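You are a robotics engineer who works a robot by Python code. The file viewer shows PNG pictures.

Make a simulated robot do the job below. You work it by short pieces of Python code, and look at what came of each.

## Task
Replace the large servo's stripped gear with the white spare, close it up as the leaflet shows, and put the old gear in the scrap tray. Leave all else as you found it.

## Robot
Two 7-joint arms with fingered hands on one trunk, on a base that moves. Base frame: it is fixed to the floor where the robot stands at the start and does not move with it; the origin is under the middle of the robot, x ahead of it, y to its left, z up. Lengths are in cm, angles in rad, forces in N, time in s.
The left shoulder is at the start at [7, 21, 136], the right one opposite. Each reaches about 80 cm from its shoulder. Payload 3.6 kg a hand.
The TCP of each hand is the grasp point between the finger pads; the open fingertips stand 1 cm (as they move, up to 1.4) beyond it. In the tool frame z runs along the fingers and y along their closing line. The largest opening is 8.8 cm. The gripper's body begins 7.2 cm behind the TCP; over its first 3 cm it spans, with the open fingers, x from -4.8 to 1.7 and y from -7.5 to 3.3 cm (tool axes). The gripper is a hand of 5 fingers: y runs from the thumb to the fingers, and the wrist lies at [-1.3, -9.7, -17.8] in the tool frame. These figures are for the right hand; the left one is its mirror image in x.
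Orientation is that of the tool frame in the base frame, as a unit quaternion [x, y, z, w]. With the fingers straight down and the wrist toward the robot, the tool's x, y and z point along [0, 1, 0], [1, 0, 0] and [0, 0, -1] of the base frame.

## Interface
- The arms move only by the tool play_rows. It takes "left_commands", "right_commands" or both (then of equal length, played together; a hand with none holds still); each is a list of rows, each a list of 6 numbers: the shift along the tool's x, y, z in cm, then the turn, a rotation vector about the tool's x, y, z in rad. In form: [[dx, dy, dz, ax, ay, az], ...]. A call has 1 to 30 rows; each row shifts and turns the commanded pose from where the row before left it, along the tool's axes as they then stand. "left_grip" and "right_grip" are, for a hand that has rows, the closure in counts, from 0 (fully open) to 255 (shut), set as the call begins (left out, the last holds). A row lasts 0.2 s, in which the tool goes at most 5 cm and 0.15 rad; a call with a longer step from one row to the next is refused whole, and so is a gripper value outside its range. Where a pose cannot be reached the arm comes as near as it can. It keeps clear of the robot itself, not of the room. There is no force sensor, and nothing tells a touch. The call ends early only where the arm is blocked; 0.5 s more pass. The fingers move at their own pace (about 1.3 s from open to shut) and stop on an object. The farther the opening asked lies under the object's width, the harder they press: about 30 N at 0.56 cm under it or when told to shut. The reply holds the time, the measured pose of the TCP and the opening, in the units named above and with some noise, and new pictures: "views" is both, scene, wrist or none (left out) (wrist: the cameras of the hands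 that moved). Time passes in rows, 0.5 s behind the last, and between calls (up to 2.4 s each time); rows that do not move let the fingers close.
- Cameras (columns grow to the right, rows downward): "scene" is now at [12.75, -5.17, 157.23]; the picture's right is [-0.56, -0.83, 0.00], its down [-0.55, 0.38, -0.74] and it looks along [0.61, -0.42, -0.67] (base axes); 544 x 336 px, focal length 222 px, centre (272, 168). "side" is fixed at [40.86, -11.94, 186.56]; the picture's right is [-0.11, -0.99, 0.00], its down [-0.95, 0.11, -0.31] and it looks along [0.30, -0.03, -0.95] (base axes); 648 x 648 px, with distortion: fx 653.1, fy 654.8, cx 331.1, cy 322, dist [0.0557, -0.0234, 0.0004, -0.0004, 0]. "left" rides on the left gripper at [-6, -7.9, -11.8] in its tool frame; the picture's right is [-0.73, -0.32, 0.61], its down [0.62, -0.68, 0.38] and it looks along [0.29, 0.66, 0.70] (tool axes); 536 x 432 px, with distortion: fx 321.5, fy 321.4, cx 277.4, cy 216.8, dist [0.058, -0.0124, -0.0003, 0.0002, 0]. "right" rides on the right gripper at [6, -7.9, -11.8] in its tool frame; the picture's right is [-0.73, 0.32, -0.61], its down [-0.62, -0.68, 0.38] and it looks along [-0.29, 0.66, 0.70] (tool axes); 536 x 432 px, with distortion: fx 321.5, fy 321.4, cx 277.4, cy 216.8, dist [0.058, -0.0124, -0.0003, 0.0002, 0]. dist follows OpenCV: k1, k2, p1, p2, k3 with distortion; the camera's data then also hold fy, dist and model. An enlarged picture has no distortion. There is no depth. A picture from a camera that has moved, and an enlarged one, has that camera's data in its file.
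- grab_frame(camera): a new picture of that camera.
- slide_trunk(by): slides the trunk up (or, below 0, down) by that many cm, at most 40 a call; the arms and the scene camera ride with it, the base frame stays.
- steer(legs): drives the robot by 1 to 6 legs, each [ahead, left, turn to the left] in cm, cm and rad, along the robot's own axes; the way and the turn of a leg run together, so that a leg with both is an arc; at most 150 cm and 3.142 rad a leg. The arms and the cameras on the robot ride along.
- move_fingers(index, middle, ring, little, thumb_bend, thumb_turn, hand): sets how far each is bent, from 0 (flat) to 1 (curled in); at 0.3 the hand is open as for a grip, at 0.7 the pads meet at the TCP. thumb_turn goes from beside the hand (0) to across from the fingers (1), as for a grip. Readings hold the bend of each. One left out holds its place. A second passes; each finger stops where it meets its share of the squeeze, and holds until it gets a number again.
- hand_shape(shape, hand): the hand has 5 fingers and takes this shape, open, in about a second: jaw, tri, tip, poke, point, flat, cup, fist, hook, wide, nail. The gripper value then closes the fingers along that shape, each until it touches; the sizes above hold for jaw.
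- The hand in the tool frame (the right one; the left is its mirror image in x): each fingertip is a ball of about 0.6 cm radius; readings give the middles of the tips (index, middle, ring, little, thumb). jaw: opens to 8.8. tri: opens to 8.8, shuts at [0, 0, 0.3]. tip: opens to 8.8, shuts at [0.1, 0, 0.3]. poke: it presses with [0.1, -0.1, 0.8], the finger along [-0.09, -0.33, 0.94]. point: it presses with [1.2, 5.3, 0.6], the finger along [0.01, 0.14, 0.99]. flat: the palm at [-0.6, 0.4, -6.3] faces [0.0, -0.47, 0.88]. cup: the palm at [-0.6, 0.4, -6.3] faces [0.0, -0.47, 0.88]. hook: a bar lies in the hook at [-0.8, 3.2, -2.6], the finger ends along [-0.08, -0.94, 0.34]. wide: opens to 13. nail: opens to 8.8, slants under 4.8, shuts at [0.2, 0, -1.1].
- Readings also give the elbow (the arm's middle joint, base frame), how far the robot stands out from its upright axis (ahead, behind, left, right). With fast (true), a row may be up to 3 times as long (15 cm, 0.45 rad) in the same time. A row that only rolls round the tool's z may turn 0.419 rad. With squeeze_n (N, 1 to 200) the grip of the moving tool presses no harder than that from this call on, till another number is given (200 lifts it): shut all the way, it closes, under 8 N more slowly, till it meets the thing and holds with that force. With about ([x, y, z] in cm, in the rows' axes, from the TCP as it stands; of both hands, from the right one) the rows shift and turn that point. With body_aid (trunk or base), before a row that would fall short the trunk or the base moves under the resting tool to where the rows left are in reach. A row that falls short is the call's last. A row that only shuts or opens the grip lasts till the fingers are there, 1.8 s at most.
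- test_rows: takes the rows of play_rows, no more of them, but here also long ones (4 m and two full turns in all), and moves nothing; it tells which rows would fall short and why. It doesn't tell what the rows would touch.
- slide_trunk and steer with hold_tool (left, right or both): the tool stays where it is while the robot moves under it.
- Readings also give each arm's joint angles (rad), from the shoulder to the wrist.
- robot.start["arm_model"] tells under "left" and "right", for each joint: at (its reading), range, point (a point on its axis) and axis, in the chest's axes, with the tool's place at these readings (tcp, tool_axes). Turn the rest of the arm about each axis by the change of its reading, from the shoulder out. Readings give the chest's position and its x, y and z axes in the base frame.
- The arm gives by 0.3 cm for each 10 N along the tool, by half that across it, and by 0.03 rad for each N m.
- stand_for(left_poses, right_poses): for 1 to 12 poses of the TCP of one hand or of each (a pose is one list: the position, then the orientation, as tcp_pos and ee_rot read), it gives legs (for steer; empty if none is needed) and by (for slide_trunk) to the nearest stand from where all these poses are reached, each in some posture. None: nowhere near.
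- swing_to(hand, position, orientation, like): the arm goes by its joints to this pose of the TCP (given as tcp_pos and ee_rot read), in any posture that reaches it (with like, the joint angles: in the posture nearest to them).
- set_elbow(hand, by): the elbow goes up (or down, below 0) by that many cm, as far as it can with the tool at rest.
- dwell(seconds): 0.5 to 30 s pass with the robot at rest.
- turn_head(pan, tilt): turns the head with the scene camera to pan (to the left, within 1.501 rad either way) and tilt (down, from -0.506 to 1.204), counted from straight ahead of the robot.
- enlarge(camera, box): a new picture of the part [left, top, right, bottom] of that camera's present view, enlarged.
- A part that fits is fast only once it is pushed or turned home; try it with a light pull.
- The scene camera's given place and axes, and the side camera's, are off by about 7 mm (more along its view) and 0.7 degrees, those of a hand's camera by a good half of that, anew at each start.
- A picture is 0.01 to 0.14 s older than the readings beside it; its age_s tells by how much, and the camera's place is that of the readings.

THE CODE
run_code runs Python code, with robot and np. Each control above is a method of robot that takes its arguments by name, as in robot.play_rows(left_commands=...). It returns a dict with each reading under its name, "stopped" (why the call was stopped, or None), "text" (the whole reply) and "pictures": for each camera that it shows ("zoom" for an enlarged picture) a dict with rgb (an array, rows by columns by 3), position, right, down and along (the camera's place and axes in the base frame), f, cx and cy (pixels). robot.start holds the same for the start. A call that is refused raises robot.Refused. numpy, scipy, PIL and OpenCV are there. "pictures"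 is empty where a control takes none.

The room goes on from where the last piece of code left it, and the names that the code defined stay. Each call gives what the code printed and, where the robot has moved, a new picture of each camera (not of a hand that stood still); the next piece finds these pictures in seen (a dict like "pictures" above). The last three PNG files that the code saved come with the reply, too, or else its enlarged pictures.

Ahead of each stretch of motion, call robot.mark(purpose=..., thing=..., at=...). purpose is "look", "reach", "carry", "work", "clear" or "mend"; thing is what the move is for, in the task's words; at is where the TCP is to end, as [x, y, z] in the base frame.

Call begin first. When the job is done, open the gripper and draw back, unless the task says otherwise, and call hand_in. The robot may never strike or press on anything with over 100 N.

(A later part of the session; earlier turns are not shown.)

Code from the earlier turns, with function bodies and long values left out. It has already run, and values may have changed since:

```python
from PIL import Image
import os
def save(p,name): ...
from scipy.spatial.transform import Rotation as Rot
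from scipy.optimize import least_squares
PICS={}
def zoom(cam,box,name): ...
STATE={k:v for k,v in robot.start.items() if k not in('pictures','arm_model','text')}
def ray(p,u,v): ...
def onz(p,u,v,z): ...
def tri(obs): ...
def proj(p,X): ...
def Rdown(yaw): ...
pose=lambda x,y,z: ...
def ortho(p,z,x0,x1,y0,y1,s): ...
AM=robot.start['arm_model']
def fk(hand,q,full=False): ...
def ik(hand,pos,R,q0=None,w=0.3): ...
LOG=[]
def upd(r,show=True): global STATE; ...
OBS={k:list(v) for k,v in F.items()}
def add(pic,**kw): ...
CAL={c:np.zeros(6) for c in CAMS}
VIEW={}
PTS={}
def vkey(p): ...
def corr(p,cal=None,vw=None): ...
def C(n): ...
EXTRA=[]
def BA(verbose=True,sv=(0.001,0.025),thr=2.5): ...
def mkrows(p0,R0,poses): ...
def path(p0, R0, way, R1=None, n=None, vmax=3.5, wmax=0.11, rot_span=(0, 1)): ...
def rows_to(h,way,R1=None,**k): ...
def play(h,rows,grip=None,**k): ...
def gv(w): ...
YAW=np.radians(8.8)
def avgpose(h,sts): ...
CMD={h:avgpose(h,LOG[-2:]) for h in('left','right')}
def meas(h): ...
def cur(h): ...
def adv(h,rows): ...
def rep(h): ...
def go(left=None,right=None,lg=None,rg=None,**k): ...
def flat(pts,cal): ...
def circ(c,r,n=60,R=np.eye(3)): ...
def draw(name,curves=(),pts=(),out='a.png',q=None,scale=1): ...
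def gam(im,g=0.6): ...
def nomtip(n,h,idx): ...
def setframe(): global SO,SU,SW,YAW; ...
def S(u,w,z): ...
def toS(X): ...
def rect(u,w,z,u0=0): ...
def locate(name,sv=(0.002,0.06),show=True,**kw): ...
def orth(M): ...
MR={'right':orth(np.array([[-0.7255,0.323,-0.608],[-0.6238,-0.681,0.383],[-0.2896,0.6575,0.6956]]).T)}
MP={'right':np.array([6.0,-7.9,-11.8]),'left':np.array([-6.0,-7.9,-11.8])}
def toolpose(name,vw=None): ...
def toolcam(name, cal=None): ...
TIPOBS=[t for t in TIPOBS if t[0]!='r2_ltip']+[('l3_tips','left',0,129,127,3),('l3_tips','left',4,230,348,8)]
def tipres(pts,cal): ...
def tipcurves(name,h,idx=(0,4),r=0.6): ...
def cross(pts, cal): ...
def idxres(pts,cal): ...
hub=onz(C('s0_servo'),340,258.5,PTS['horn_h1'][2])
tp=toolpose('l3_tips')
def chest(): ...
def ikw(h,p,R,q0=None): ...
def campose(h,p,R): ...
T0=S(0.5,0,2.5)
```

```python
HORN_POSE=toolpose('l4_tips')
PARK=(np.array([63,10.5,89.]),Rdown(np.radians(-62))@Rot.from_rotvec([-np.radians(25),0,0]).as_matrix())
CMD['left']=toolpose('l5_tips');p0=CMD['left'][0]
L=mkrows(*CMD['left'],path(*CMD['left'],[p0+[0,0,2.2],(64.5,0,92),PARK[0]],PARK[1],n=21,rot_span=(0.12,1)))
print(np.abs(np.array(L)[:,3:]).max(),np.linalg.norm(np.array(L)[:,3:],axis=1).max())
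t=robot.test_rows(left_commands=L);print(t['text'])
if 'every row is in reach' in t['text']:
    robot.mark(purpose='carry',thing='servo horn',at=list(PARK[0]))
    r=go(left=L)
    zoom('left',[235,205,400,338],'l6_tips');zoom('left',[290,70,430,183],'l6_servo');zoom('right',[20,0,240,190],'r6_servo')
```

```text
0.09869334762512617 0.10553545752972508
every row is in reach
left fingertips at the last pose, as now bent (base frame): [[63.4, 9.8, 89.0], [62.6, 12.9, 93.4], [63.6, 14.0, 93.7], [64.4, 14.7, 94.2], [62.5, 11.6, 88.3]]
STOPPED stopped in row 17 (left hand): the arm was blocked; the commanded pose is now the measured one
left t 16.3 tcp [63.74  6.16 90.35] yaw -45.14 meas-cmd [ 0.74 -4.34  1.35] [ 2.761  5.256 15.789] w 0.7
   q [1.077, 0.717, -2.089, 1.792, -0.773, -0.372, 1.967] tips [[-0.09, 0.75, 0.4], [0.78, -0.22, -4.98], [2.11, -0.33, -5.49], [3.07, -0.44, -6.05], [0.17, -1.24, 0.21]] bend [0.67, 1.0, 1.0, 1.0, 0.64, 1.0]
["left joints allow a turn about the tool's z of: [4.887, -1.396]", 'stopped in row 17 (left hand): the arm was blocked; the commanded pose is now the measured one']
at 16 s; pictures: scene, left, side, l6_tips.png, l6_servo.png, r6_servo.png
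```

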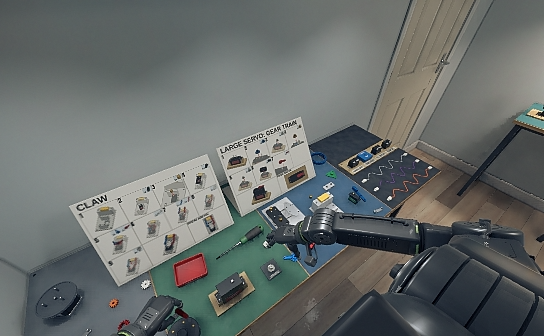

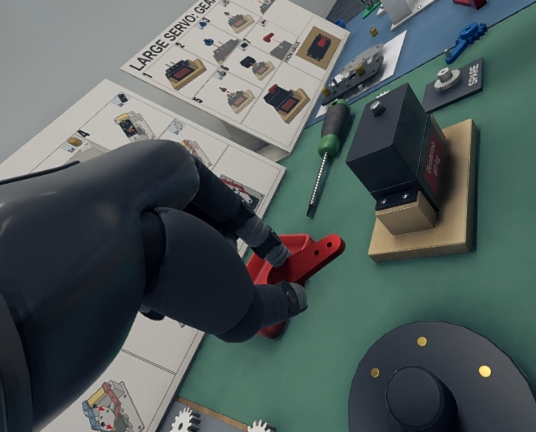

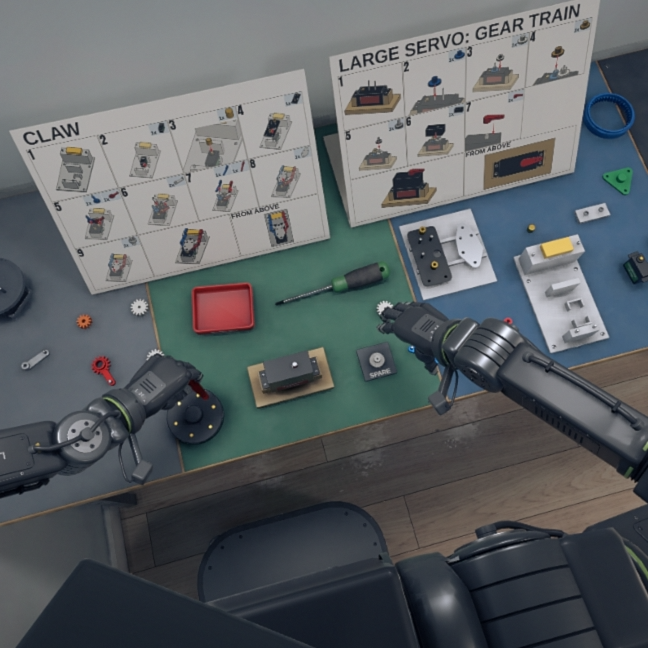

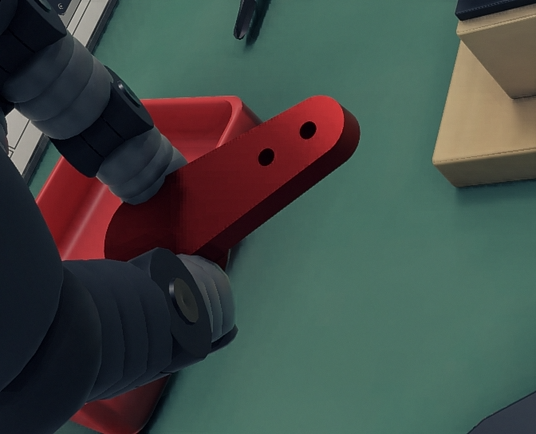

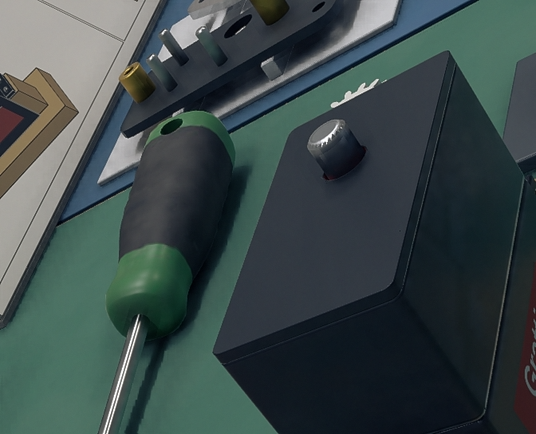

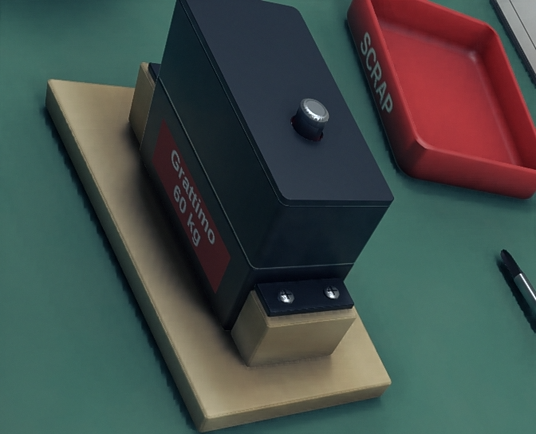

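```python
print(STATE['left_elbow'],STATE['left_joint angles'],STATE['stands out'],STATE['robot x, y, heading'],STATE['chest position'])
print([ (s['time'],s['left_elbow']) for s in LOG])
p=dict(robot.start['pictures']['side']);p['cam']='side';q=corr(p)
for uv in[(122,520),(132,600),(140,645),(108,520),(112,600),(118,645)]: print(uv,onz(q,*uv,0),onz(q,*uv,10))
p=dict(robot.start['pictures']['left']);p['cam']='left';q=corr(p)
for uv in[(200,345),(215,400),(228,430)]: print(uv,onz(q,*uv,0),onz(q,*uv,80))
c,Rc=chest();pos,R,pts=fk('left',STATE['left_joint angles'],True);print([ (c+Rc@x).round(1).tolist() for x in pts])
zoom('side',[0,330,320,648],'a');zoom('scene',[0,150,260,336],'b')
```

```text
[45.61, 38.57, 123.15] [1.077, 0.717, -2.089, 1.792, -0.773, -0.372, 1.967] [45.2, 26.7, 46.7, 55.4] [24.02, -4.41, 0.14] [24.1, -4.23, 136.04]
[(3.6, [36.93, 28.23, 108.48]), (8.0, [54.82, 18.25, 121.27]), (9.7, [53.13, 17.99, 118.46]), (11.4, [53.13, 17.99, 118.46]), (12.6, [53.3, 17.81, 118.54]), (16.3, [45.61, 38.57, 123.15]), (16.3, [45.61, 38.57, 123.15])]
(122, 520) [49.758 43.865  0.   ] [49.289 40.87  10.   ]
(132, 600) [29.615 41.36   0.   ] [30.228 38.499 10.   ]
(140, 645) [18.873 39.412  0.   ] [20.063 36.655 10.   ]
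(108, 520) [50.198 47.589  0.   ] [49.707 44.394 10.   ]
(112, 600) [30.232 46.493  0.   ] [30.811 43.357 10.   ]
(118, 645) [19.541 44.949  0.   ] [20.694 41.896 10.   ]
(200, 345) [121.214 128.993   0.   ] [67.274 46.702 80.   ]
(215, 400) [ 94.136 125.572   0.   ] [59.467 45.715 80.   ]
(228, 430) [ 80.999 121.421   0.   ] [55.679 44.518 80.   ]
[[28.7, 10.9, 136.1], [27.7, 17.6, 136.1], [32.9, 24.5, 132.8], [46.0, 38.7, 123.1], [49.9, 33.4, 115.9], [54.4, 18.4, 103.8], [57.5, 15.0, 100.8]]
at 16 s; pictures: a.png, b.png
```

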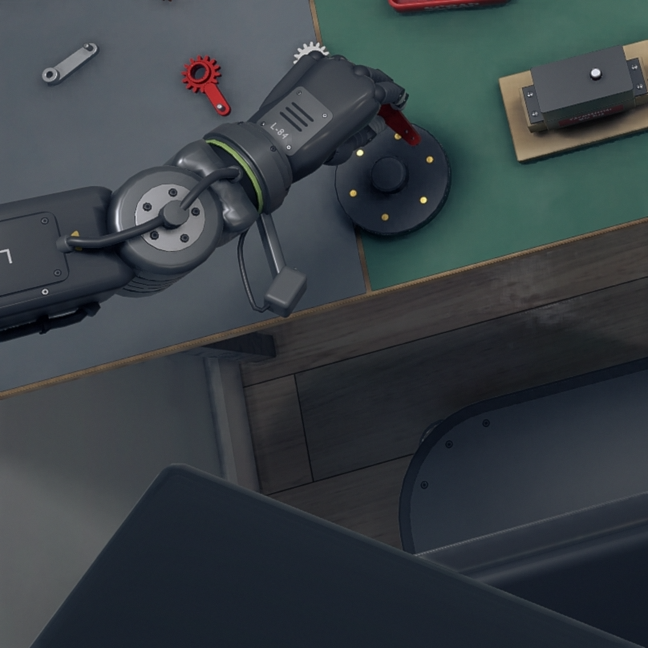

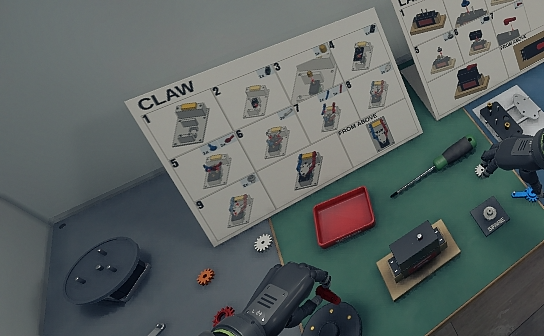

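```python
CMD['left']=meas('left')
c,Rc=chest();pos,R,pts=fk('left',STATE['left_joint angles'],True);pts=[c+Rc@x for x in pts]
sh,el,wr=pts[1],pts[3],pts[5];L1,L2=np.linalg.norm(el-sh),np.linalg.norm(wr-el);print(L1,L2)
p0,R0=CMD['left'];wt=R0.T@(wr-p0);print(wt)
NW=np.array([-np.sin(0.15),np.cos(0.15),0]);E0=el@NW
def elb(p,R):
    w=p+R@wt;d=np.linalg.norm(w-sh);a=(w-sh)/d;m=(L1**2-L2**2+d*d)/(2*d);r=np.sqrt(L1**2-m*m)
    e1=NW-a*(a@NW);k=np.linalg.norm(e1);e1/=k;e2=np.cross(e1,a);e2*=np.sign(e2[2])
    return [(th,round((sh+a*m+r*(np.cos(np.radians(th))*e1+np.sin(np.radians(th))*e2))@NW-E0,1),round((sh+a*m+r*(np.cos(np.radians(th))*e1+np.sin(np.radians(th))*e2))[2],1)) for th in(30,0,-30,-50,-70)]
print('now',np.array(elb(p0,R0)).tolist())
for d,yw in[((0,-5,0),0),((3,-5,0),0),((5,-4,0),0),((6,-3,0),10),((7,-3,0),0),((7,-4,0),10)]:
    print(d,yw,np.array(elb(p0+d,Rot.from_euler('z',yw,degrees=True).as_matrix()@R0)).tolist())
print('park',np.array(elb(*PARK)).tolist())
```

```text
30.81252350808849 29.267485119865228
[  1.165  -9.82  -17.863]
now [[30.0, -1.3, 124.8], [0.0, 1.6, 117.8], [-30.0, -1.3, 111.1], [-50.0, -6.1, 107.8], [-70.0, -12.5, 105.8]]
(0, -5, 0) 0 [[30.0, -4.3, 123.0], [0.0, -1.4, 115.8], [-30.0, -4.3, 109.6], [-50.0, -8.9, 106.8], [-70.0, -15.3, 105.4]]
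(3, -5, 0) 0 [[30.0, -5.3, 123.4], [0.0, -2.7, 116.2], [-30.0, -5.3, 109.8], [-50.0, -9.8, 106.9], [-70.0, -15.8, 105.4]]
(5, -4, 0) 0 [[30.0, -5.5, 123.9], [0.0, -2.9, 116.7], [-30.0, -5.5, 110.3], [-50.0, -9.8, 107.2], [-70.0, -15.7, 105.6]]
(6, -3, 0) 10 [[30.0, -5.6, 123.5], [0.0, -3.0, 116.4], [-30.0, -5.6, 110.0], [-50.0, -10.0, 107.0], [-70.0, -15.9, 105.5]]
(7, -3, 0) 0 [[30.0, -5.8, 124.2], [0.0, -3.3, 117.2], [-30.0, -5.8, 110.7], [-50.0, -9.9, 107.6], [-70.0, -15.5, 105.9]]
(7, -4, 0) 10 [[30.0, -6.7, 123.3], [0.0, -4.1, 116.2], [-30.0, -6.7, 109.9], [-50.0, -10.9, 106.9], [-70.0, -16.7, 105.5]]
park [[30.0, 0.4, 125.0], [0.0, 3.0, 118.9], [-30.0, 0.4, 112.6], [-50.0, -3.9, 109.0], [-70.0, -9.7, 106.5]]
at 16 s; pictures: none, as the robot has not moved
```

```python
p0,R0=CMD['left'];tg=p0+[3.5,-5,1.0]
robot.mark(purpose='mend',thing='left elbow off the wall',at=list(tg))
r=go(left=rows_to('left',[tg],R0,n=5));print(STATE['left_elbow'],STATE['stands out'])
if not r['stopped'] and np.array(STATE['left_elbow'])@NW<E0-2.2:
    r=upd(robot.set_elbow(hand='left',by=float(106.5-STATE['left_elbow'][2])));rep('left');print(STATE['left_elbow'],STATE['stands out'],r['text'][-300:])
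```

```text
left t 17.9 tcp [67.17  1.21 91.33] yaw -45.14 meas-cmd [-0.07  0.05 -0.02] [0. 0. 0.] w 0.73
   q [1.162, 0.534, -2.129, 1.712, -0.59, -0.415, 1.936] tips [[-0.09, 0.75, 0.4], [0.78, -0.22, -4.98], [2.07, -0.24, -5.51], [3.07, -0.44, -6.05], [-0.09, -1.12, 0.23]] bend [0.67, 1.0, 1.0, 1.0, 0.63, 1.0]
["left joints allow a turn about the tool's z of: [5.061, -1.396]"]
[50.23, 34.69, 123.78] [47.9, 26.7, 42.0, 55.4]
left t 20.0 tcp [67.16  1.17 91.34] yaw -45.14 meas-cmd [-0.08  0.01 -0.01] [0. 0. 0.] w 0.73
   q [0.281, 0.494, -0.922, 1.707, 0.717, -0.511, -0.176] tips [[-0.09, 0.75, 0.4], [0.78, -0.22, -4.98], [2.07, -0.24, -5.51], [3.07, -0.44, -6.05], [0.01, -1.13, 0.29]] bend [0.67, 1.0, 1.0, 1.0, 0.64, 1.0]
[35.11, 31.13, 109.82] [47.9, 26.7, 41.1, 55.4] -50.45, 120.47]
trunk travel left (down, up): [-89.7, 4.3]
robot x, y, heading: [24.02, -4.41, 0.138]
stands out: [47.9, 26.7, 41.1, 55.4]
chest position: [23.87, -4.16, 136.14]
chest axes: [[0.9897, 0.1435, -0.0016], [-0.1435, 0.9897, 0.0009], [0.0017, -0.0006, 1.0]]
head pan, tilt: [-0.599, 0.733]
at 20 s; pictures: scene, left, side
```

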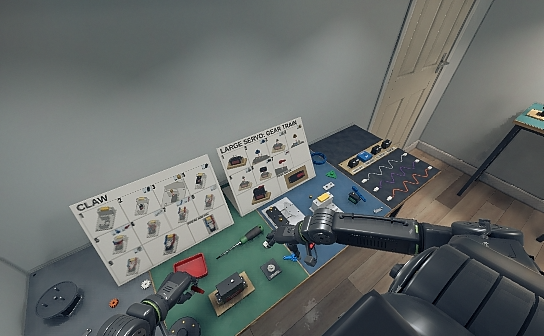

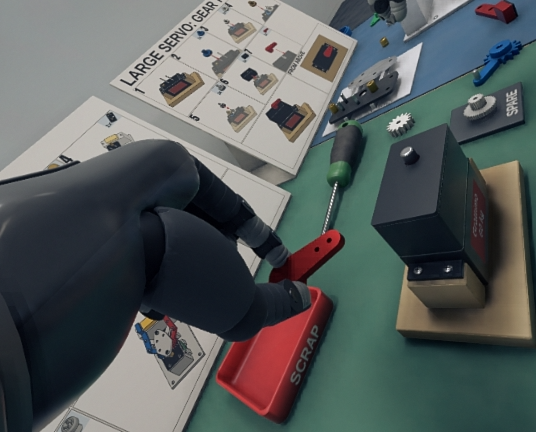

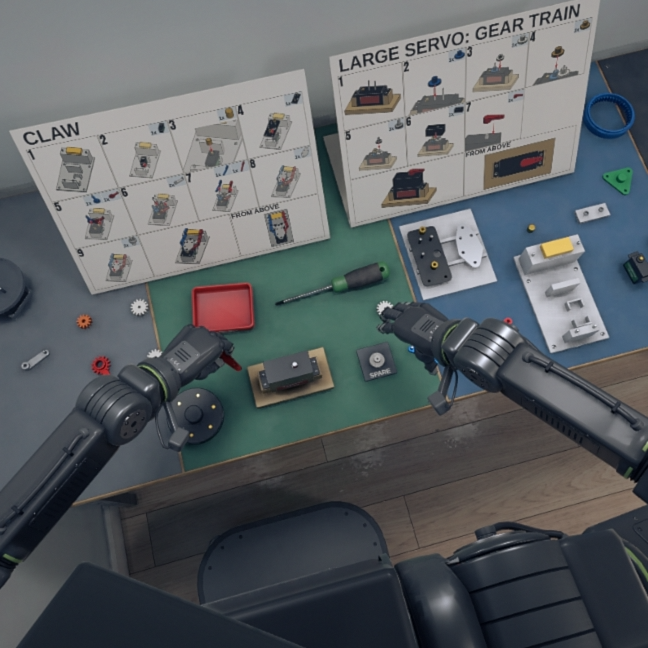

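```python
zoom('left',[350,110,536,345],'l7_servo');os.remove('l7_servo.png')
def simarm(h,q,poses):
    c,Rc=chest();out=[]
    for p,R in poses:
        q,e=ik(h,Rc.T@(p-c),Rc.T@R,q,w=0.05);out.append((c+Rc@fk(h,q,True)[2][3],q,e))
    return out
# check against the move that was blocked
P5=toolpose('l5_tips');o=simarm('left',LOG[4]['left_joint angles'],path(*P5,[P5[0]+[0,0,2.2],(64.5,0,92),PARK[0]],PARK[1],n=21,rot_span=(0.12,1)));print(o[14][0],o[15][0],o[15][1])
for yw,tilt,p in[(-62,25,(63,10.5,89)),(-52,22,(61,9.5,89)),(-50,20,(60,9,88.5))]:
    R=Rdown(np.radians(yw))@Rot.from_rotvec([-np.radians(tilt),0,0]).as_matrix();p=np.array(p,float)
    o=simarm('left',STATE['left_joint angles'],path(*CMD['left'],[p],R,n=8));q=campose('left',p,R);d=T0-q['position']
    print(yw,[round(x[0]@NW-E0,1) for x in o],o[-1][0],o[-1][1],np.array(elb(p,R))[:,1],'az',round(np.degrees(np.arctan2(d@SU,d@SW))),proj(q,T0),q['position'])
```

```text
[ 45.254  38.873 122.565] [ 42.429  39.913 120.922] [ 0.902  0.79  -1.855  1.727 -0.956 -0.161  1.973]
-62 [np.float64(-5.3), np.float64(-3.9), np.float64(-2.0), np.float64(-0.5), np.float64(0.0), np.float64(0.3), np.float64(0.4), np.float64(0.5)] [ 32.353  37.178 112.793] [ 0.239  0.721 -0.872  1.581  1.857 -0.535 -1.407] [ 0.4  3.   0.4 -3.9 -9.7] az 73 [[345.392 127.979]] [52.044 18.611 96.135]
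-52 [np.float64(-5.4), np.float64(-4.3), np.float64(-2.8), np.float64(-1.0), np.float64(0.7), np.float64(2.1), np.float64(3.0), np.float64(3.4)] [ 34.274  40.392 116.459] [ 0.433  0.863 -1.301  1.757  1.181 -0.105 -0.495] [  1.    3.8   1.   -3.8 -10.2] az 64 [[348.625 116.218]] [49.043 15.278 96.769]
-50 [np.float64(-5.5), np.float64(-4.5), np.float64(-3.1), np.float64(-1.5), np.float64(0.0), np.float64(1.3), np.float64(2.2), np.float64(2.5)] [ 31.316  39.014 114.246] [ 0.243  0.814 -1.081  1.795  0.934 -0.233 -0.351] [  0.8   3.7   0.8  -4.  -10.5] az 61 [[336.423 111.24 ]] [48.027 14.144 96.68 ]
at 20 s; pictures: 083_zoom.png
```

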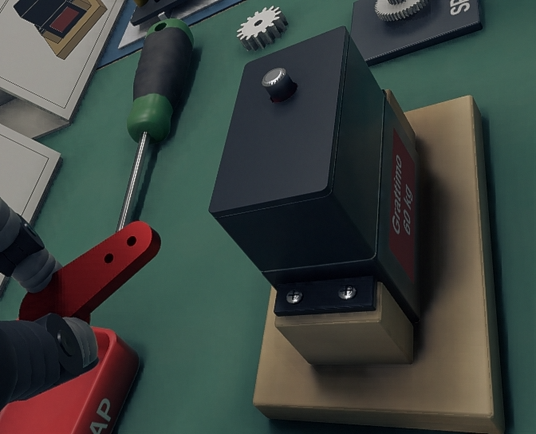

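```python
def with_elbow(h,q,p,R,z):
    c,Rc=chest();rg=np.array(AM[h]['range']);q=np.array(q);z0=(c+Rc@fk(h,q,True)[2][3])[2]
    for zz in np.linspace(z0,z,6)[1:]:
        def f(x):
            pp,Rq,pts=fk(h,x,True);return np.r_[c+Rc@pp-p,30*Rot.from_matrix(Rc@Rq@R.T).as_rotvec(),(c+Rc@pts[3])[2]-zz]
        q=least_squares(f,np.clip(q,rg[:,0]+1e-3,rg[:,1]-1e-3),bounds=(rg[:,0],rg[:,1])).x
    return q
for z in(107.5,106.5,106):
    q0=with_elbow('left',STATE['left_joint angles'],*CMD['left'],z);print(z,q0)
    for yw,tilt,p in[(-62,25,(63,10.5,89)),(-62,15,(63,10.5,88))]:
        R=Rdown(np.radians(yw))@Rot.from_rotvec([-np.radians(tilt),0,0]).as_matrix();p=np.array(p,float)
        o=simarm('left',q0,path(*CMD['left'],[p],R,n=8));q=campose('left',p,R)
        print('  ',yw,[float(round(x[0]@NW-E0,1)) for x in o],o[-1][0],o[-1][1],proj(q,T0))
```

```text
107.5 [ 0.152  0.363 -0.701  1.689  0.777 -0.638 -0.433]
   -62 [-8.4, -7.0, -5.2, -3.8, -2.9, -2.3, -2.0, -1.9] [ 30.216  34.399 110.415] [ 0.106  0.609 -0.63   1.581  1.662 -0.693 -1.355] [[345.392 127.979]]
   -62 [-8.5, -7.3, -5.8, -4.3, -3.1, -2.2, -1.6, -1.4] [ 32.161  35.182 111.229] [ 0.197  0.636 -0.754  1.624  1.368 -0.689 -1.022] [[316.404  93.768]]
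106.5 [ 0.081  0.273 -0.574  1.689  0.782 -0.72  -0.566]
   -62 [-10.8, -9.4, -7.8, -6.3, -5.2, -4.5, -4.1, -4.0] [ 29.106  32.155 109.003] [ 0.041  0.52  -0.487  1.581  1.555 -0.802 -1.349] [[345.392 127.979]]
   -62 [-10.9, -9.7, -8.2, -6.7, -5.4, -4.5, -3.8, -3.6] [ 30.666  32.754 109.471] [ 0.107  0.542 -0.584  1.624  1.287 -0.812 -1.067] [[316.404  93.768]]
106 [ 0.042  0.207 -0.493  1.689  0.776 -0.776 -0.649]
   -62 [-12.6, -11.3, -9.7, -8.2, -7.0, -6.2, -5.7, -5.6] [ 28.516  30.467 108.142] [ 0.006  0.455 -0.396  1.581  1.487 -0.877 -1.354] [[345.392 127.979]]
   -62 [-12.6, -11.5, -10.0, -8.5, -7.2, -6.2, -5.5, -5.3] [ 29.876  30.957 108.454] [ 0.061  0.473 -0.482  1.624  1.234 -0.891 -1.1  ] [[316.404  93.768]]
at 20 s; pictures: none, as the robot has not moved
```

```python
r=upd(robot.set_elbow(hand='left',by=-3.9));rep('left');print(STATE['left_elbow'],STATE['stands out'])
o=simarm('left',STATE['left_joint angles'],path(*CMD['left'],[PARK[0]],PARK[1],n=8));print([float(round(x[0]@NW-E0,1)) for x in o])
robot.mark(purpose='reach',thing='servo cover',at=list(S(0,0,2.9)))
upd(robot.hand_shape(shape='tri',hand='right'));rep('right');print(STATE['right_elbow'])
```

```text
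left t 21.2 tcp [67.16  1.17 91.34] yaw -45.13 meas-cmd [-0.08  0.01 -0.01] [-0.105 -0.043 -0.005] w 0.73
   q [0.047, 0.248, -0.529, 1.707, 0.78, -0.75, -0.607] tips [[-0.11, 0.77, 0.28], [0.78, -0.22, -4.98], [2.07, -0.24, -5.51], [3.07, -0.44, -6.05], [0.01, -1.13, 0.29]] bend [0.67, 1.0, 1.0, 1.0, 0.64, 1.0]
[30.86, 24.34, 105.98] [47.9, 26.7, 33.9, 55.4]
[-11.7, -10.4, -8.7, -7.3, -6.2, -5.4, -5.0, -4.8]
right t 22.1 tcp [ 65.37 -26.06  92.17] yaw 39.84 meas-cmd [-0.067 -0.029  0.044] [-0.018  0.028  0.076] w 8.6
   q [-0.199, 1.077, -0.419, 2.005, 0.777, -0.635, 0.086] tips [[0.65, 4.9, 0.14], [-0.7, 5.01, 0.24], [-2.11, -0.59, -4.37], [-3.06, -0.82, -4.69], [-0.02, -4.99, 0.03]] bend [0.31, 0.3, 0.93, 0.93, 0.3, 0.97]
[36.93, -50.45, 120.47]
at 22 s; pictures: scene, side
```

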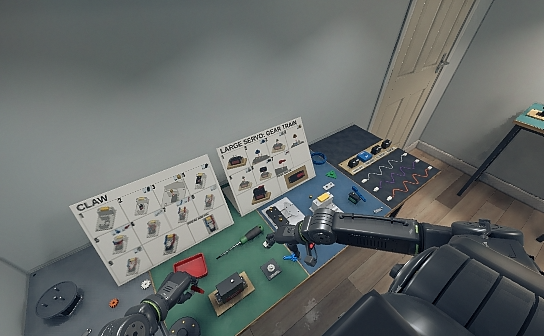

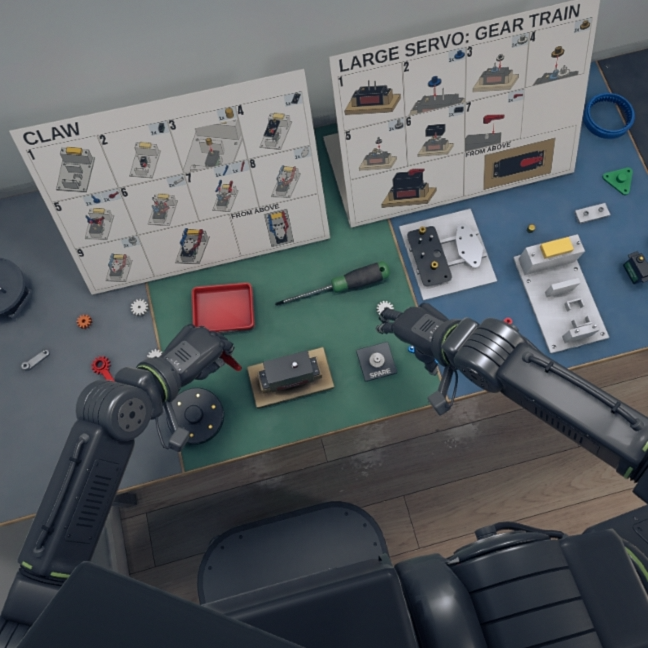

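```python
CMD['right']=toolpose('r3_horn');Rh=Rdown(YAW)
tg=S(0,0.0,2.9)
Rr_=rows_to('right',[S(4,0,7.6),S(0,0,7.3),tg],Rh,n=15,rot_span=(0,0.65))
L=rows_to('left',[PARK[0]],PARK[1],n=9)+[[0]*6]*6
t=robot.test_rows(left_commands=L,right_commands=Rr_);print(t['text'])
o=simarm('right',STATE['right_joint angles'],path(*CMD['right'],[S(4,0,7.6),S(0,0,7.3),tg],Rh,n=15,rot_span=(0,0.65)));print(o[-1])
if t['text'].count('every row is in reach'):
    r=go(left=L,right=Rr_,rg=gv(5.6));print(STATE['left_elbow'],STATE['stands out'])
    zoom('right',[130,170,400,388],'r8');zoom('left',[290,80,410,190],'l8')
```

```text
every row is in reach
left fingertips at the last pose, as now bent (base frame): [[63.3, 9.6, 89.0], [62.5, 12.8, 93.3], [63.6, 13.7, 93.8], [64.3, 14.5, 94.2], [62.5, 11.3, 88.2]]
right fingertips at the last pose, as now bent (base frame): [[70.2, -6.4, 86.7], [70.5, -7.8, 86.6], [65.2, -10.1, 91.2], [65.1, -11.1, 91.5], [60.5, -8.7, 86.7]]
(array([ 34.382, -30.416, 106.035]), array([-0.083,  0.266, -0.575,  1.84 , -0.216, -1.1  ,  0.687]), np.float64(2.1000095433821556e-06))
left t 26.5 tcp [63.13 10.5  88.8 ] yaw -61.92 meas-cmd [ 0.13  0.   -0.2 ] [-0.184 -0.214  0.124] w 0.73
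   q [0.035, 0.532, -0.496, 1.592, 1.567, -0.785, -1.351] tips [[-0.11, 0.77, 0.28], [0.78, -0.22, -4.98], [2.07, -0.24, -5.51], [3.07, -0.44, -6.05], [0.01, -1.13, 0.29]] bend [0.67, 1.0, 1.0, 1.0, 0.64, 1.0]
right t 26.5 tcp [65.49 -7.79 86.82] yaw 8.76 meas-cmd [ 0.156  0.149 -0.105] [ 0.087 -0.074 -0.183] w 5.75
   q [-0.099, 0.253, -0.562, 1.848, -0.227, -1.093, 0.677] tips [[0.67, 3.44, 0.38], [-0.69, 3.41, 0.29], [-2.17, -0.54, -4.65], [-3.0, -0.69, -5.21], [-0.01, -3.49, 0.27]] bend [0.44, 0.45, 0.95, 0.96, 0.44, 0.99]
["left joints allow a turn about the tool's z of: [4.189, -1.222]", "right joints allow a turn about the tool's z of: [0.698, -4.189]"]
[29.1, 32.22, 108.91] [46.6, 26.7, 43.1, 33.9]
at 27 s; pictures: scene, right, left, side, r8.png, l8.png
```

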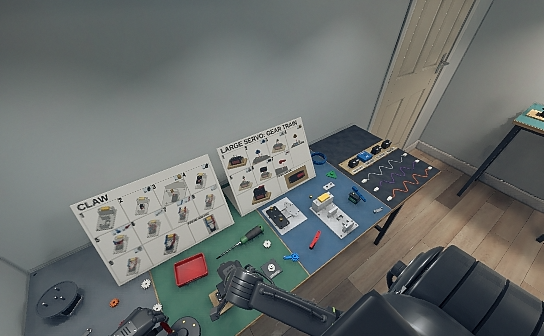

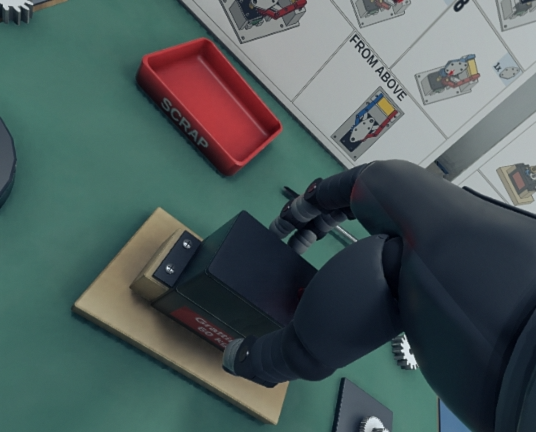

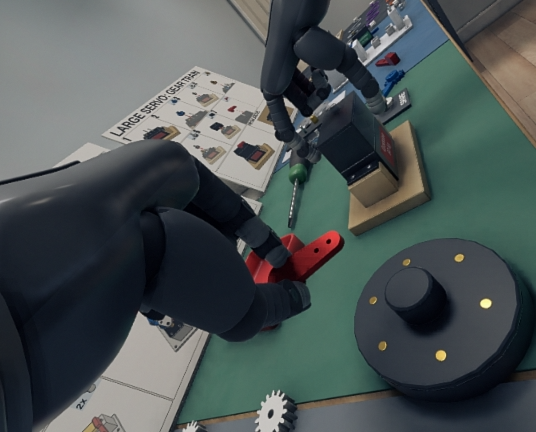

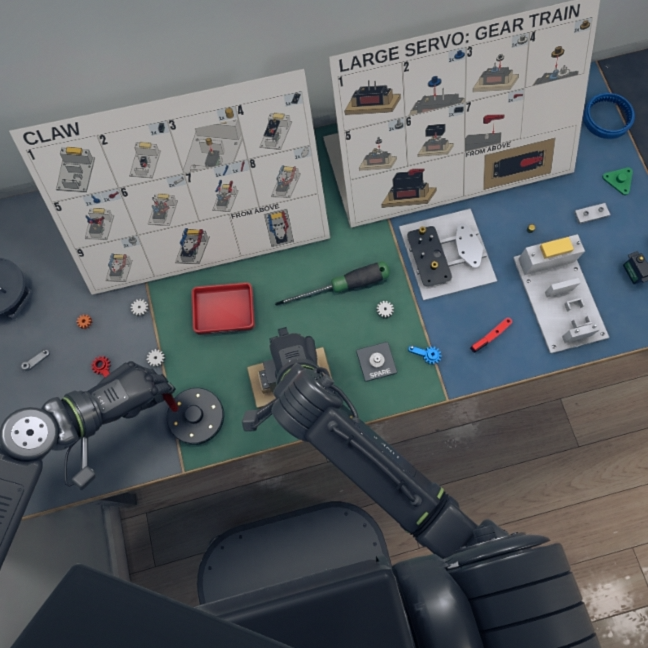

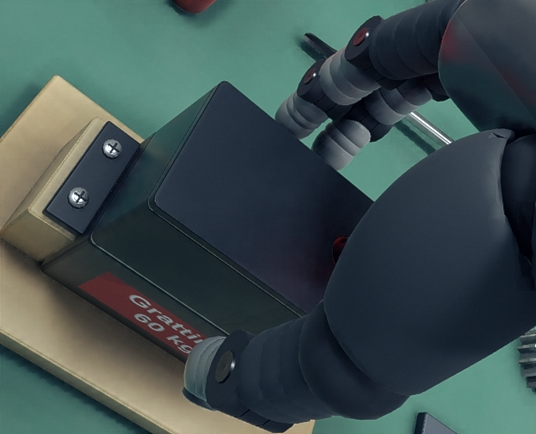

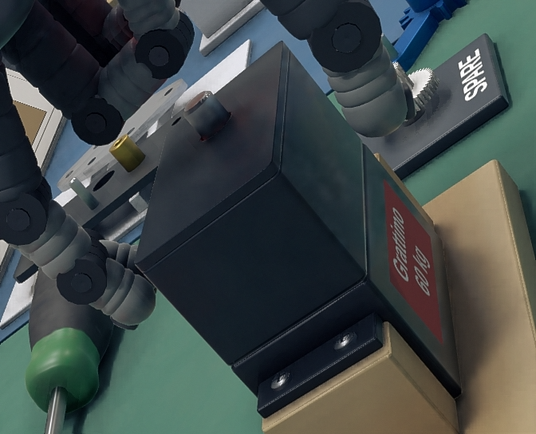

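```python
zoom('right',[60,195,230,332],'r8a');zoom('left',[340,225,520,370],'l8a');zoom('left',[335,115,445,240],'l8b')
```

```text
at 27 s; pictures: r8a.png, l8a.png, l8b.png
```

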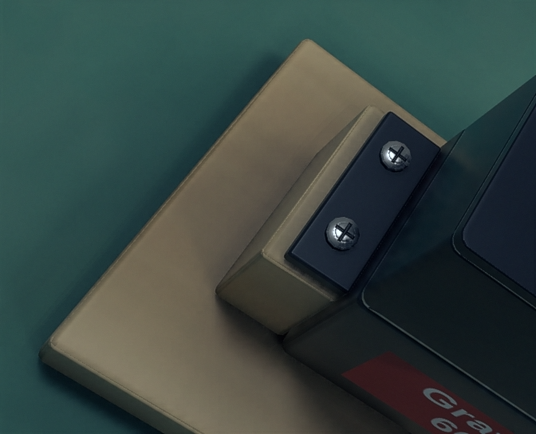

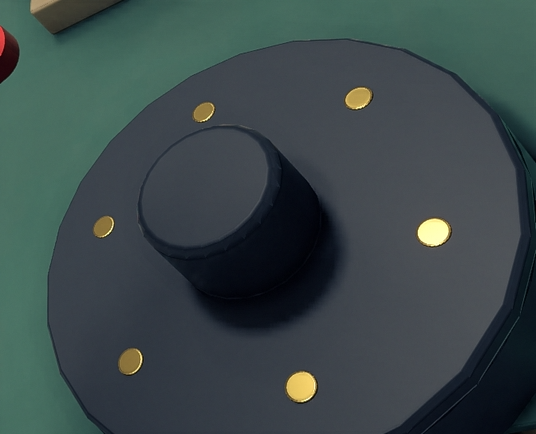

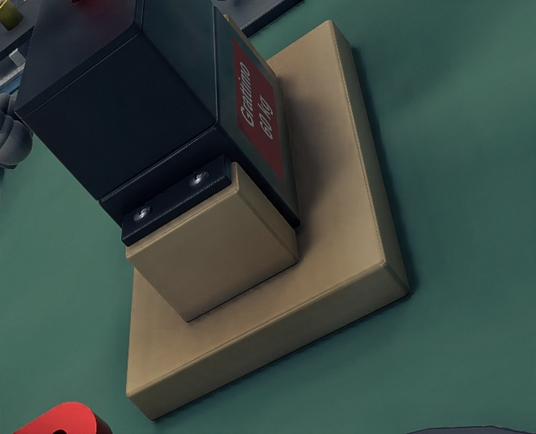

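```python
add('r8a',scr_LB=(397,155),scr_LF=(343,233),base_LF=(48,342),base_LB=(306,39))
add('s0_servo',base_LB=(55.5,283))
add('l8b',base_LB=(126,396),base_LF=(386,263),base_RF=(330,19),scr_LB=(142,213),scr_LF=(198,178))
add('l8',scr_LB=(280,380),scr_LF=(345,340))
add('l7_servo',scr_LB=(294,296),scr_LF=(347,292),base_LB=(253,404),base_RF=(472,95),g1_hole=(260,22))
for k in('dot','dot2','dot3','dot4','dot5','dot6'): print(k,proj(C('l8a'),PTS[k]))
add('l8a',dot=(204,112),dot2=(104,226.5),dot3=(130.5,361),dot4=(301.5,386.5),dot5=(433.5,232),dot6=(359,98))
add('l8',ridx8=(128,298));add('r8',ridx8=(296,120))
add('l6_servo',shaft=(327,130));add('l7_servo',shaft=(274,75));add('r6_servo',shaft=(313,109));add('l8',shaft=(198,100))
add('r6_servo',scr_RF=(286,297),scr_RB=(332,293))
OBS['shaft']=[o for o in OBS['shaft'] if o[0]!='l6_servo']
def idxres2(pts,cal):
    n='r8';q=corr(PICS[n],cal['right']);qt=toolcam(n,cal['right'])
    X=np.array([q['right'],q['down'],q['along']])@(pts['ridx8']-q['position']);Y=np.array([qt['right'],qt['down'],qt['along']])@(np.array(PICS[n]['st']['right_fingertips'][0])-qt['position'])
    return (X[2]-Y[2])/0.15
EXTRA.append(idxres2);TIPOBS.append(('r8','right',0,296,120,3))
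BA(sv=(0.002,0.08),thr=2);setframe();print(tipres(PTS,CAL),idxres2(PTS,CAL))
for k,v in VIEW.items(): print(k[0],np.array(k[1]),np.degrees(v[:3]),v[3:])
tp=toolpose('r8');print(tp[0],toS(tp[0]),np.degrees(Rot.from_matrix(tp[1]@Rdown(YAW).T).as_rotvec()),'idx',toS(PTS['ridx8']),'shaft',toS(PTS['shaft']))
for i in(0,1,4): print(toS(tp[0]+tp[1]@STATE['right_fingertips'][i]))
```

```text
dot [[205.876 112.96 ]]
dot2 [[106.577 228.393]]
dot3 [[134.064 363.742]]
dot4 [[303.885 389.458]]
dot5 [[438.105 233.687]]
dot6 [[361.63   99.039]]
rms 0.5631727528865286
side [-0.297  0.052 -0.12 ] [-0.114 -0.058  0.314] +- [0.158 0.141 0.105] [0.265 0.287 0.174]
scene [-0.233  0.285  0.201] [ 0.439 -0.131 -0.296] +- [0.192 0.175 0.156] [0.256 0.258 0.196]
left [ 0.096 -0.328  0.384] [ 0.062  0.301 -0.091] +- [0.128 0.114 0.108] [0.044 0.047 0.071]
right [-0.193 -0.459  0.112] [ 0.162 -0.444 -0.273] +- [0.158 0.145 0.112] [0.056 0.059 0.077]
  out s0_servo base_RF [0.867 2.307]
  out s0_servo covRB [-0.94   1.998]
  out c1_servo spare_hole [0.947 1.846]
  out l2_servo base_RF [-1.637 -1.467]
  out r0_spare pad_FL [ 1.812 -1.837]
  out r0_hand jc [1.3   2.362]
frame [65.325 -7.941 84.113] 8.9327808615322
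[-0.595 -0.549 -2.034  0.176  1.273  0.144 -0.395  0.458 -1.369  0.063  1.216 -0.107  0.437  0.804  0.126  0.719  0.066 -0.602] 1.0099197673422822
left [ 45.7   13.24 112.54] [ 0.021  0.02  -0.022] [-0.02   0.003 -0.002]
left [ 67.    15.51 112.56] [-0.009 -0.003 -0.004] [ 0.01  -0.004 -0.016]
right [ 42.2  -25.11 114.69] [-0.021  0.022  0.053] [-0.027  0.023  0.103]
right [ 69.   -23.04 114.88] [ 0.05   0.042 -0.002] [-0.047  0.045  0.01 ]
scene [ 12.75  -5.17 157.23] [ 0.013  0.015 -0.013] [ 0.001  0.003 -0.014]
scene [ 37.    -7.42 157.24] [-0.009 -0.01   0.004] [-0.006 -0.009  0.02 ]
left [ 58.7  -15.95 104.15] [ 0.063 -0.039  0.043] [ 0.005  0.095 -0.056]
right [ 55.25 -26.53 104.12] [ 0.038  0.017 -0.093] [ 0.072 -0.001 -0.042]
left [ 58.71 -16.1  100.94] [ 0.051 -0.041 -0.049] [ 0.037 -0.065  0.086]
right [ 55.24 -26.56 104.11] [-0.038 -0.006 -0.006] [ 0.057 -0.004 -0.004]
left [ 58.69 -16.15 101.16] [-0.02  -0.01  -0.008] [ 0.028 -0.033 -0.041]
left [ 58.75 -16.04 101.85] [-0.06   0.031 -0.021] [-0.04  -0.101 -0.03 ]
left [52.08 18.46 96.16] [-0.035  0.044 -0.039] [ 0.044 -0.021  0.035]
left [ 55.34   5.51 100.03] [0.026 0.043 0.015] [-0.076 -0.008 -0.022]
right [ 55.25 -26.58 104.1 ] [ 0.009 -0.044 -0.018] [0.046 0.004 0.014]
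right [56.7  -3.16 98.8 ] [ 0.012 -0.013  0.069] [-0.089  0.101 -0.024]
[65.355 -7.711 86.962] [-0.223  0.066  2.849] [ 0.305 -0.072 -0.089] idx [-0.826  3.597  2.372] shaft [ 1.08  -0.11   4.617]
[-0.889  3.508  2.479]
[0.471 3.475 2.562]
[-0.219 -3.424  2.572]
at 27 s; pictures: none, as the robot has not moved
```

```python
CMD['right']=toolpose('r8')
r=go(right=[[0]*6],rg=255,squeeze_n=12)
zoom('right',[60,170,330,388],'r9');zoom('left',[290,80,410,190],'l9')
robot.mark(purpose='work',thing='servo cover',at=list(CMD['right'][0]+[0,0,1.2]))
p0,R0=CMD['right']
r=go(right=rows_to('right',[p0+[0,0,1.2]],n=4))
zoom('right',[60,170,330,388],'r10');zoom('left',[290,80,410,190],'l10')
def sheet(rowsn,out='a.png',g=0.7):
    Image.fromarray(np.vstack([np.hstack([gam(PICS[a]['rgb'],g) for a in rw]) for rw in rowsn])).save(out)
    for rw in rowsn:
        for a in rw:
            if os.path.exists(a+'.png'): os.remove(a+'.png')
sheet([('r9','r10'),('l9','l10')])
```

```text
right t 28.2 tcp [65.48 -7.81 86.78] yaw 8.76 meas-cmd [ 0.125 -0.099 -0.182] [-0.218 -0.002 -0.084] w 3.04
   q [-0.099, 0.253, -0.562, 1.848, -0.227, -1.093, 0.677] tips [[0.72, 1.99, 0.42], [-0.82, 2.01, 0.26], [-2.11, -0.64, -4.7], [-2.99, -0.65, -5.28], [0.03, -2.42, 0.18]] bend [0.57, 0.57, 0.96, 0.97, 0.55, 1.0]
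["right joints allow a turn about the tool's z of: [0.698, -4.189]"]
right t 29.6 tcp [65.38 -7.76 88.1 ] yaw 8.76 meas-cmd [ 0.025 -0.049 -0.062] [-0.218 -0.002 -0.084] w 2.78
   q [-0.099, 0.257, -0.557, 1.892, -0.216, -1.134, 0.663] tips [[0.72, 1.99, 0.42], [-0.75, 1.96, 0.4], [-2.1, -0.48, -5.42], [-3.08, -0.53, -5.85], [-0.01, -2.45, 0.26]] bend [0.57, 0.57, 1.0, 1.0, 0.55, 1.0]
["right joints allow a turn about the tool's z of: [0.698, -4.363]"]
at 30 s; pictures: scene, right, side, a.png
```

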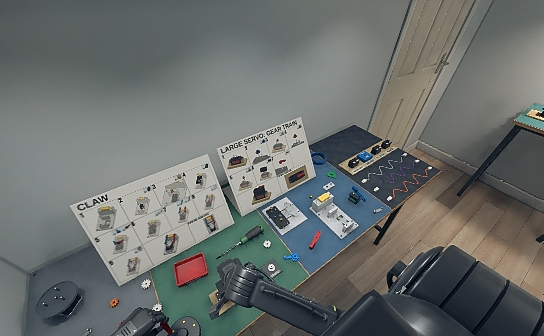

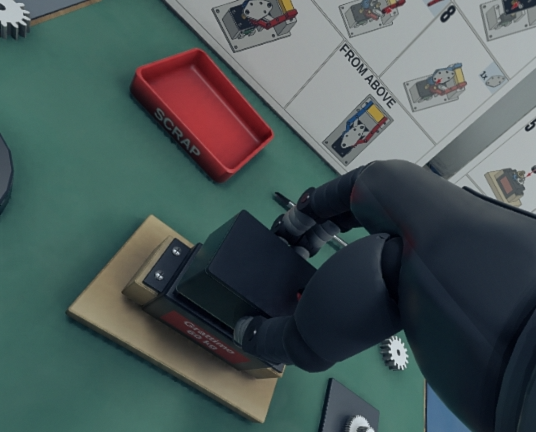

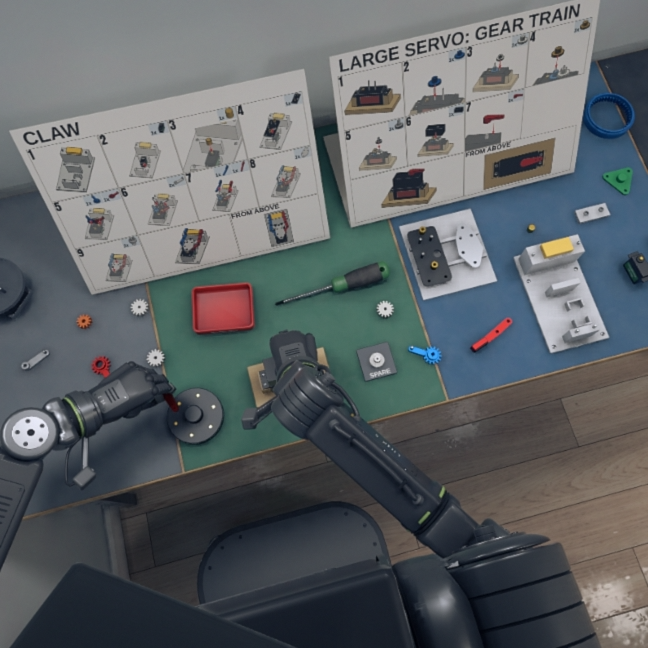

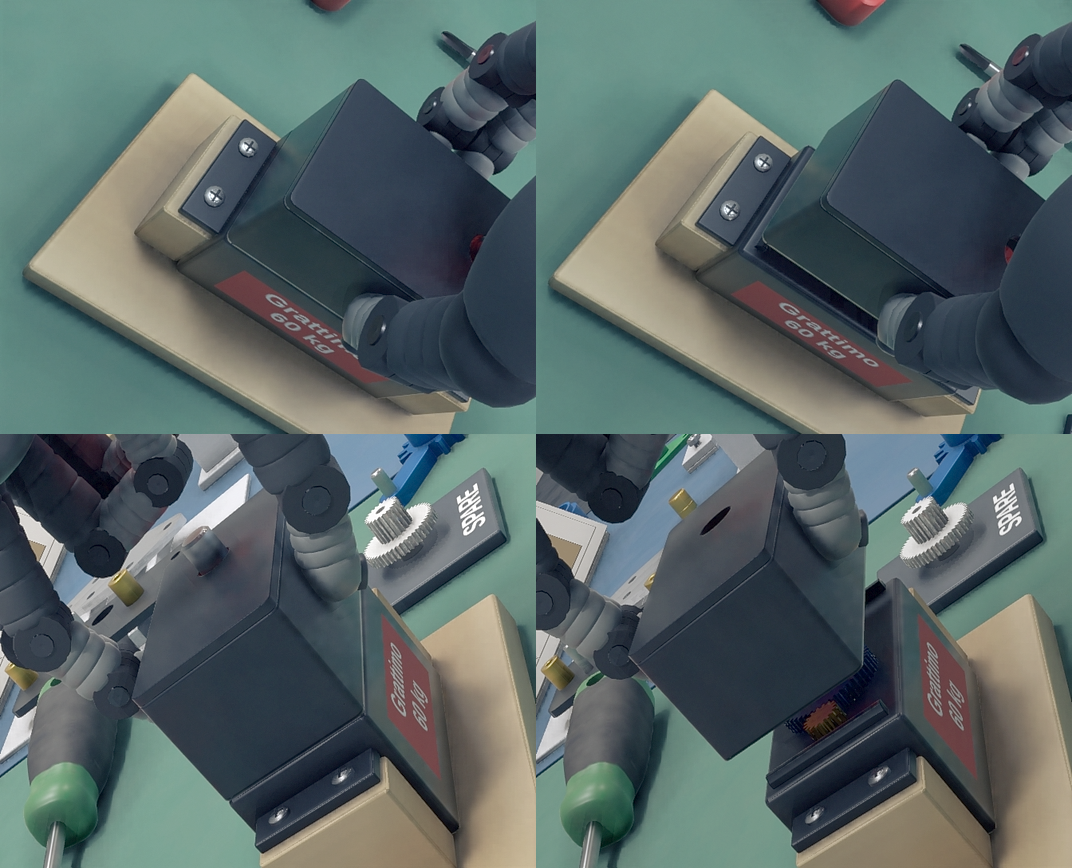

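```python
def onvert(name,u,v,xy):
    o,d=ray(C(name),u,v);t=((np.array(xy[:2])-o[:2])@d[:2])/(d[:2]@d[:2]);X=o+t*d;return X[2],np.linalg.norm(X[:2]-xy[:2])
print('table',onvert('l8b',410,293,PTS['base_LF']),onvert('l8b',153,421,PTS['base_LB']),onvert('r2_servo',202,411,PTS['base_RF']),onvert('r8a',40,358,PTS['base_LF']),PTS['base_LF'],PTS['pad_BL'])
print('deck',toS([*S(-3.6,-1.8,0)[:2],onvert('l8',366,281,S(-3.55,-1.75,0))[0]]),onvert('l8',232,366,S(-3.55,1.75,0)),onvert('r8a',362,297,S(-3.55,-1.75,0)))
add('l9',scr_LB=(280,380),scr_LF=(345,341));add('l10',scr_LB=(280,380),scr_LF=(345,341))
print(PICS['l8']['position'],PICS['l9']['position'],PICS['l10']['position'])
print(toS(locate('r9',scr_LB=(249,147),scr_LF=(214.5,196),base_LB=(192,73),base_LF=(27,266))[0]),toS(locate('r10',scr_LB=(227,161),scr_LF=(194.5,209),base_LB=(176,89),base_LF=(15.5,276))[0]))
print(toS(PTS['spare_hole']),toS(PTS['pad_BL']),toS(PTS['pad_FL']),toS(PTS['base_RF']),toS(PTS['base_RB']),toS(PTS['g1_hole']))
```

```text
table (np.float64(80.01781390103459), np.float64(0.0042120021408921906)) (np.float64(80.00266463364044), np.float64(0.014722832105039895)) (np.float64(80.12731275662118), np.float64(0.10283633243503291)) (np.float64(79.90997270158363), np.float64(0.05063882590170955)) [60.887 -2.084 81.023] [ 68.881 -19.289  80.356]
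deck [-3.6   -1.8    0.562] (np.float64(84.70738795811293), np.float64(0.06387432196082798)) (np.float64(84.80899232543152), np.float64(0.009485211411210566))
[52.08 18.46 96.16] [52.03 18.45 96.16] [52.04 18.45 96.15]
loc r9 [0.067 0.041 0.046] [-0.032  0.071 -0.058] res [-0.4  0.4 -0.7  0.   0.7 -0.3 -0.4 -0.3]
loc r10 [ 0.056 -0.065  0.022] [0.028 0.036 0.014] res [-0.7  0.3  0.5  0.3  0.4 -0.1 -0.2 -1. ]
[-0.186  0.081  2.771] [-0.113  0.113  3.957]
[14.524 -1.029 -1.844] [11.763  1.751 -3.758] [11.748 -3.795 -3.778] [ 6.468 -3.528 -3.088] [ 6.452  3.44  -3.085] [18.432  7.211 -3.135]
at 30 s; pictures: none, as the robot has not moved
```

```python
COVER_POSE=toolpose('r9');CMD['right']=toolpose('r10');p0,R0=CMD['right']
ZT=80.0
def SZ(u,w,z): x=S(u,w,0);x[2]=z;return x
tg=SZ(3.4,9.4,82.5)
way=[np.r_[p0[:2],92.6],SZ(3.0,8.8,91.5),SZ(3.4,9.4,86),tg]
Rr_=rows_to('right',way,n=17)
print(np.array([toS(p) for p,R in path(p0,R0,way,n=17)]).round(2).tolist())
t=robot.test_rows(right_commands=Rr_);print(t['text'])
robot.mark(purpose='carry',thing='servo cover',at=list(SZ(3.4,9.4,82.2)))
if 'every row is in reach' in t['text']:
    r=go(right=Rr_)
    zoom('right',[60,170,330,388],'r11');zoom('left',[255,105,385,210],'l11');zoom('left',[305,85,395,157],'l11g')
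```

```text
[[-0.11, 0.11, 4.16], [-0.11, 0.11, 4.75], [-0.11, 0.11, 5.67], [-0.07, 0.23, 6.86], [0.22, 1.05, 7.94], [0.75, 2.51, 8.18], [1.33, 4.13, 7.98], [1.93, 5.82, 7.76], [2.53, 7.44, 7.2], [2.99, 8.62, 5.94], [3.22, 9.14, 4.32], [3.32, 9.29, 2.72], [3.38, 9.37, 1.3], [3.4, 9.4, 0.1], [3.4, 9.4, -0.82], [3.4, 9.4, -1.41], [3.4, 9.4, -1.61]]
every row is in reach
right fingertips at the last pose, as now bent (base frame): [[77.0, -8.9, 82.1], [77.2, -10.3, 82.1], [75.0, -12.1, 87.9], [75.0, -13.1, 88.3], [72.8, -10.3, 82.2]]
right t 33.5 tcp [75.15 -9.93 82.47] yaw 8.76 meas-cmd [ 0.012 -0.09  -0.03 ] [-0.311  0.119  0.018] w 2.8
   q [0.145, 0.216, -0.496, 1.424, -0.073, -0.878, 0.576] tips [[0.72, 1.99, 0.42], [-0.75, 1.96, 0.4], [-2.1, -0.46, -5.53], [-3.11, -0.47, -5.9], [-0.01, -2.45, 0.26]] bend [0.57, 0.57, 1.0, 1.0, 0.55, 1.0]
["right joints allow a turn about the tool's z of: [0.873, -1.92]"]
at 33 s; pictures: scene, right, side, r11.png, l11.png, l11g.png
```

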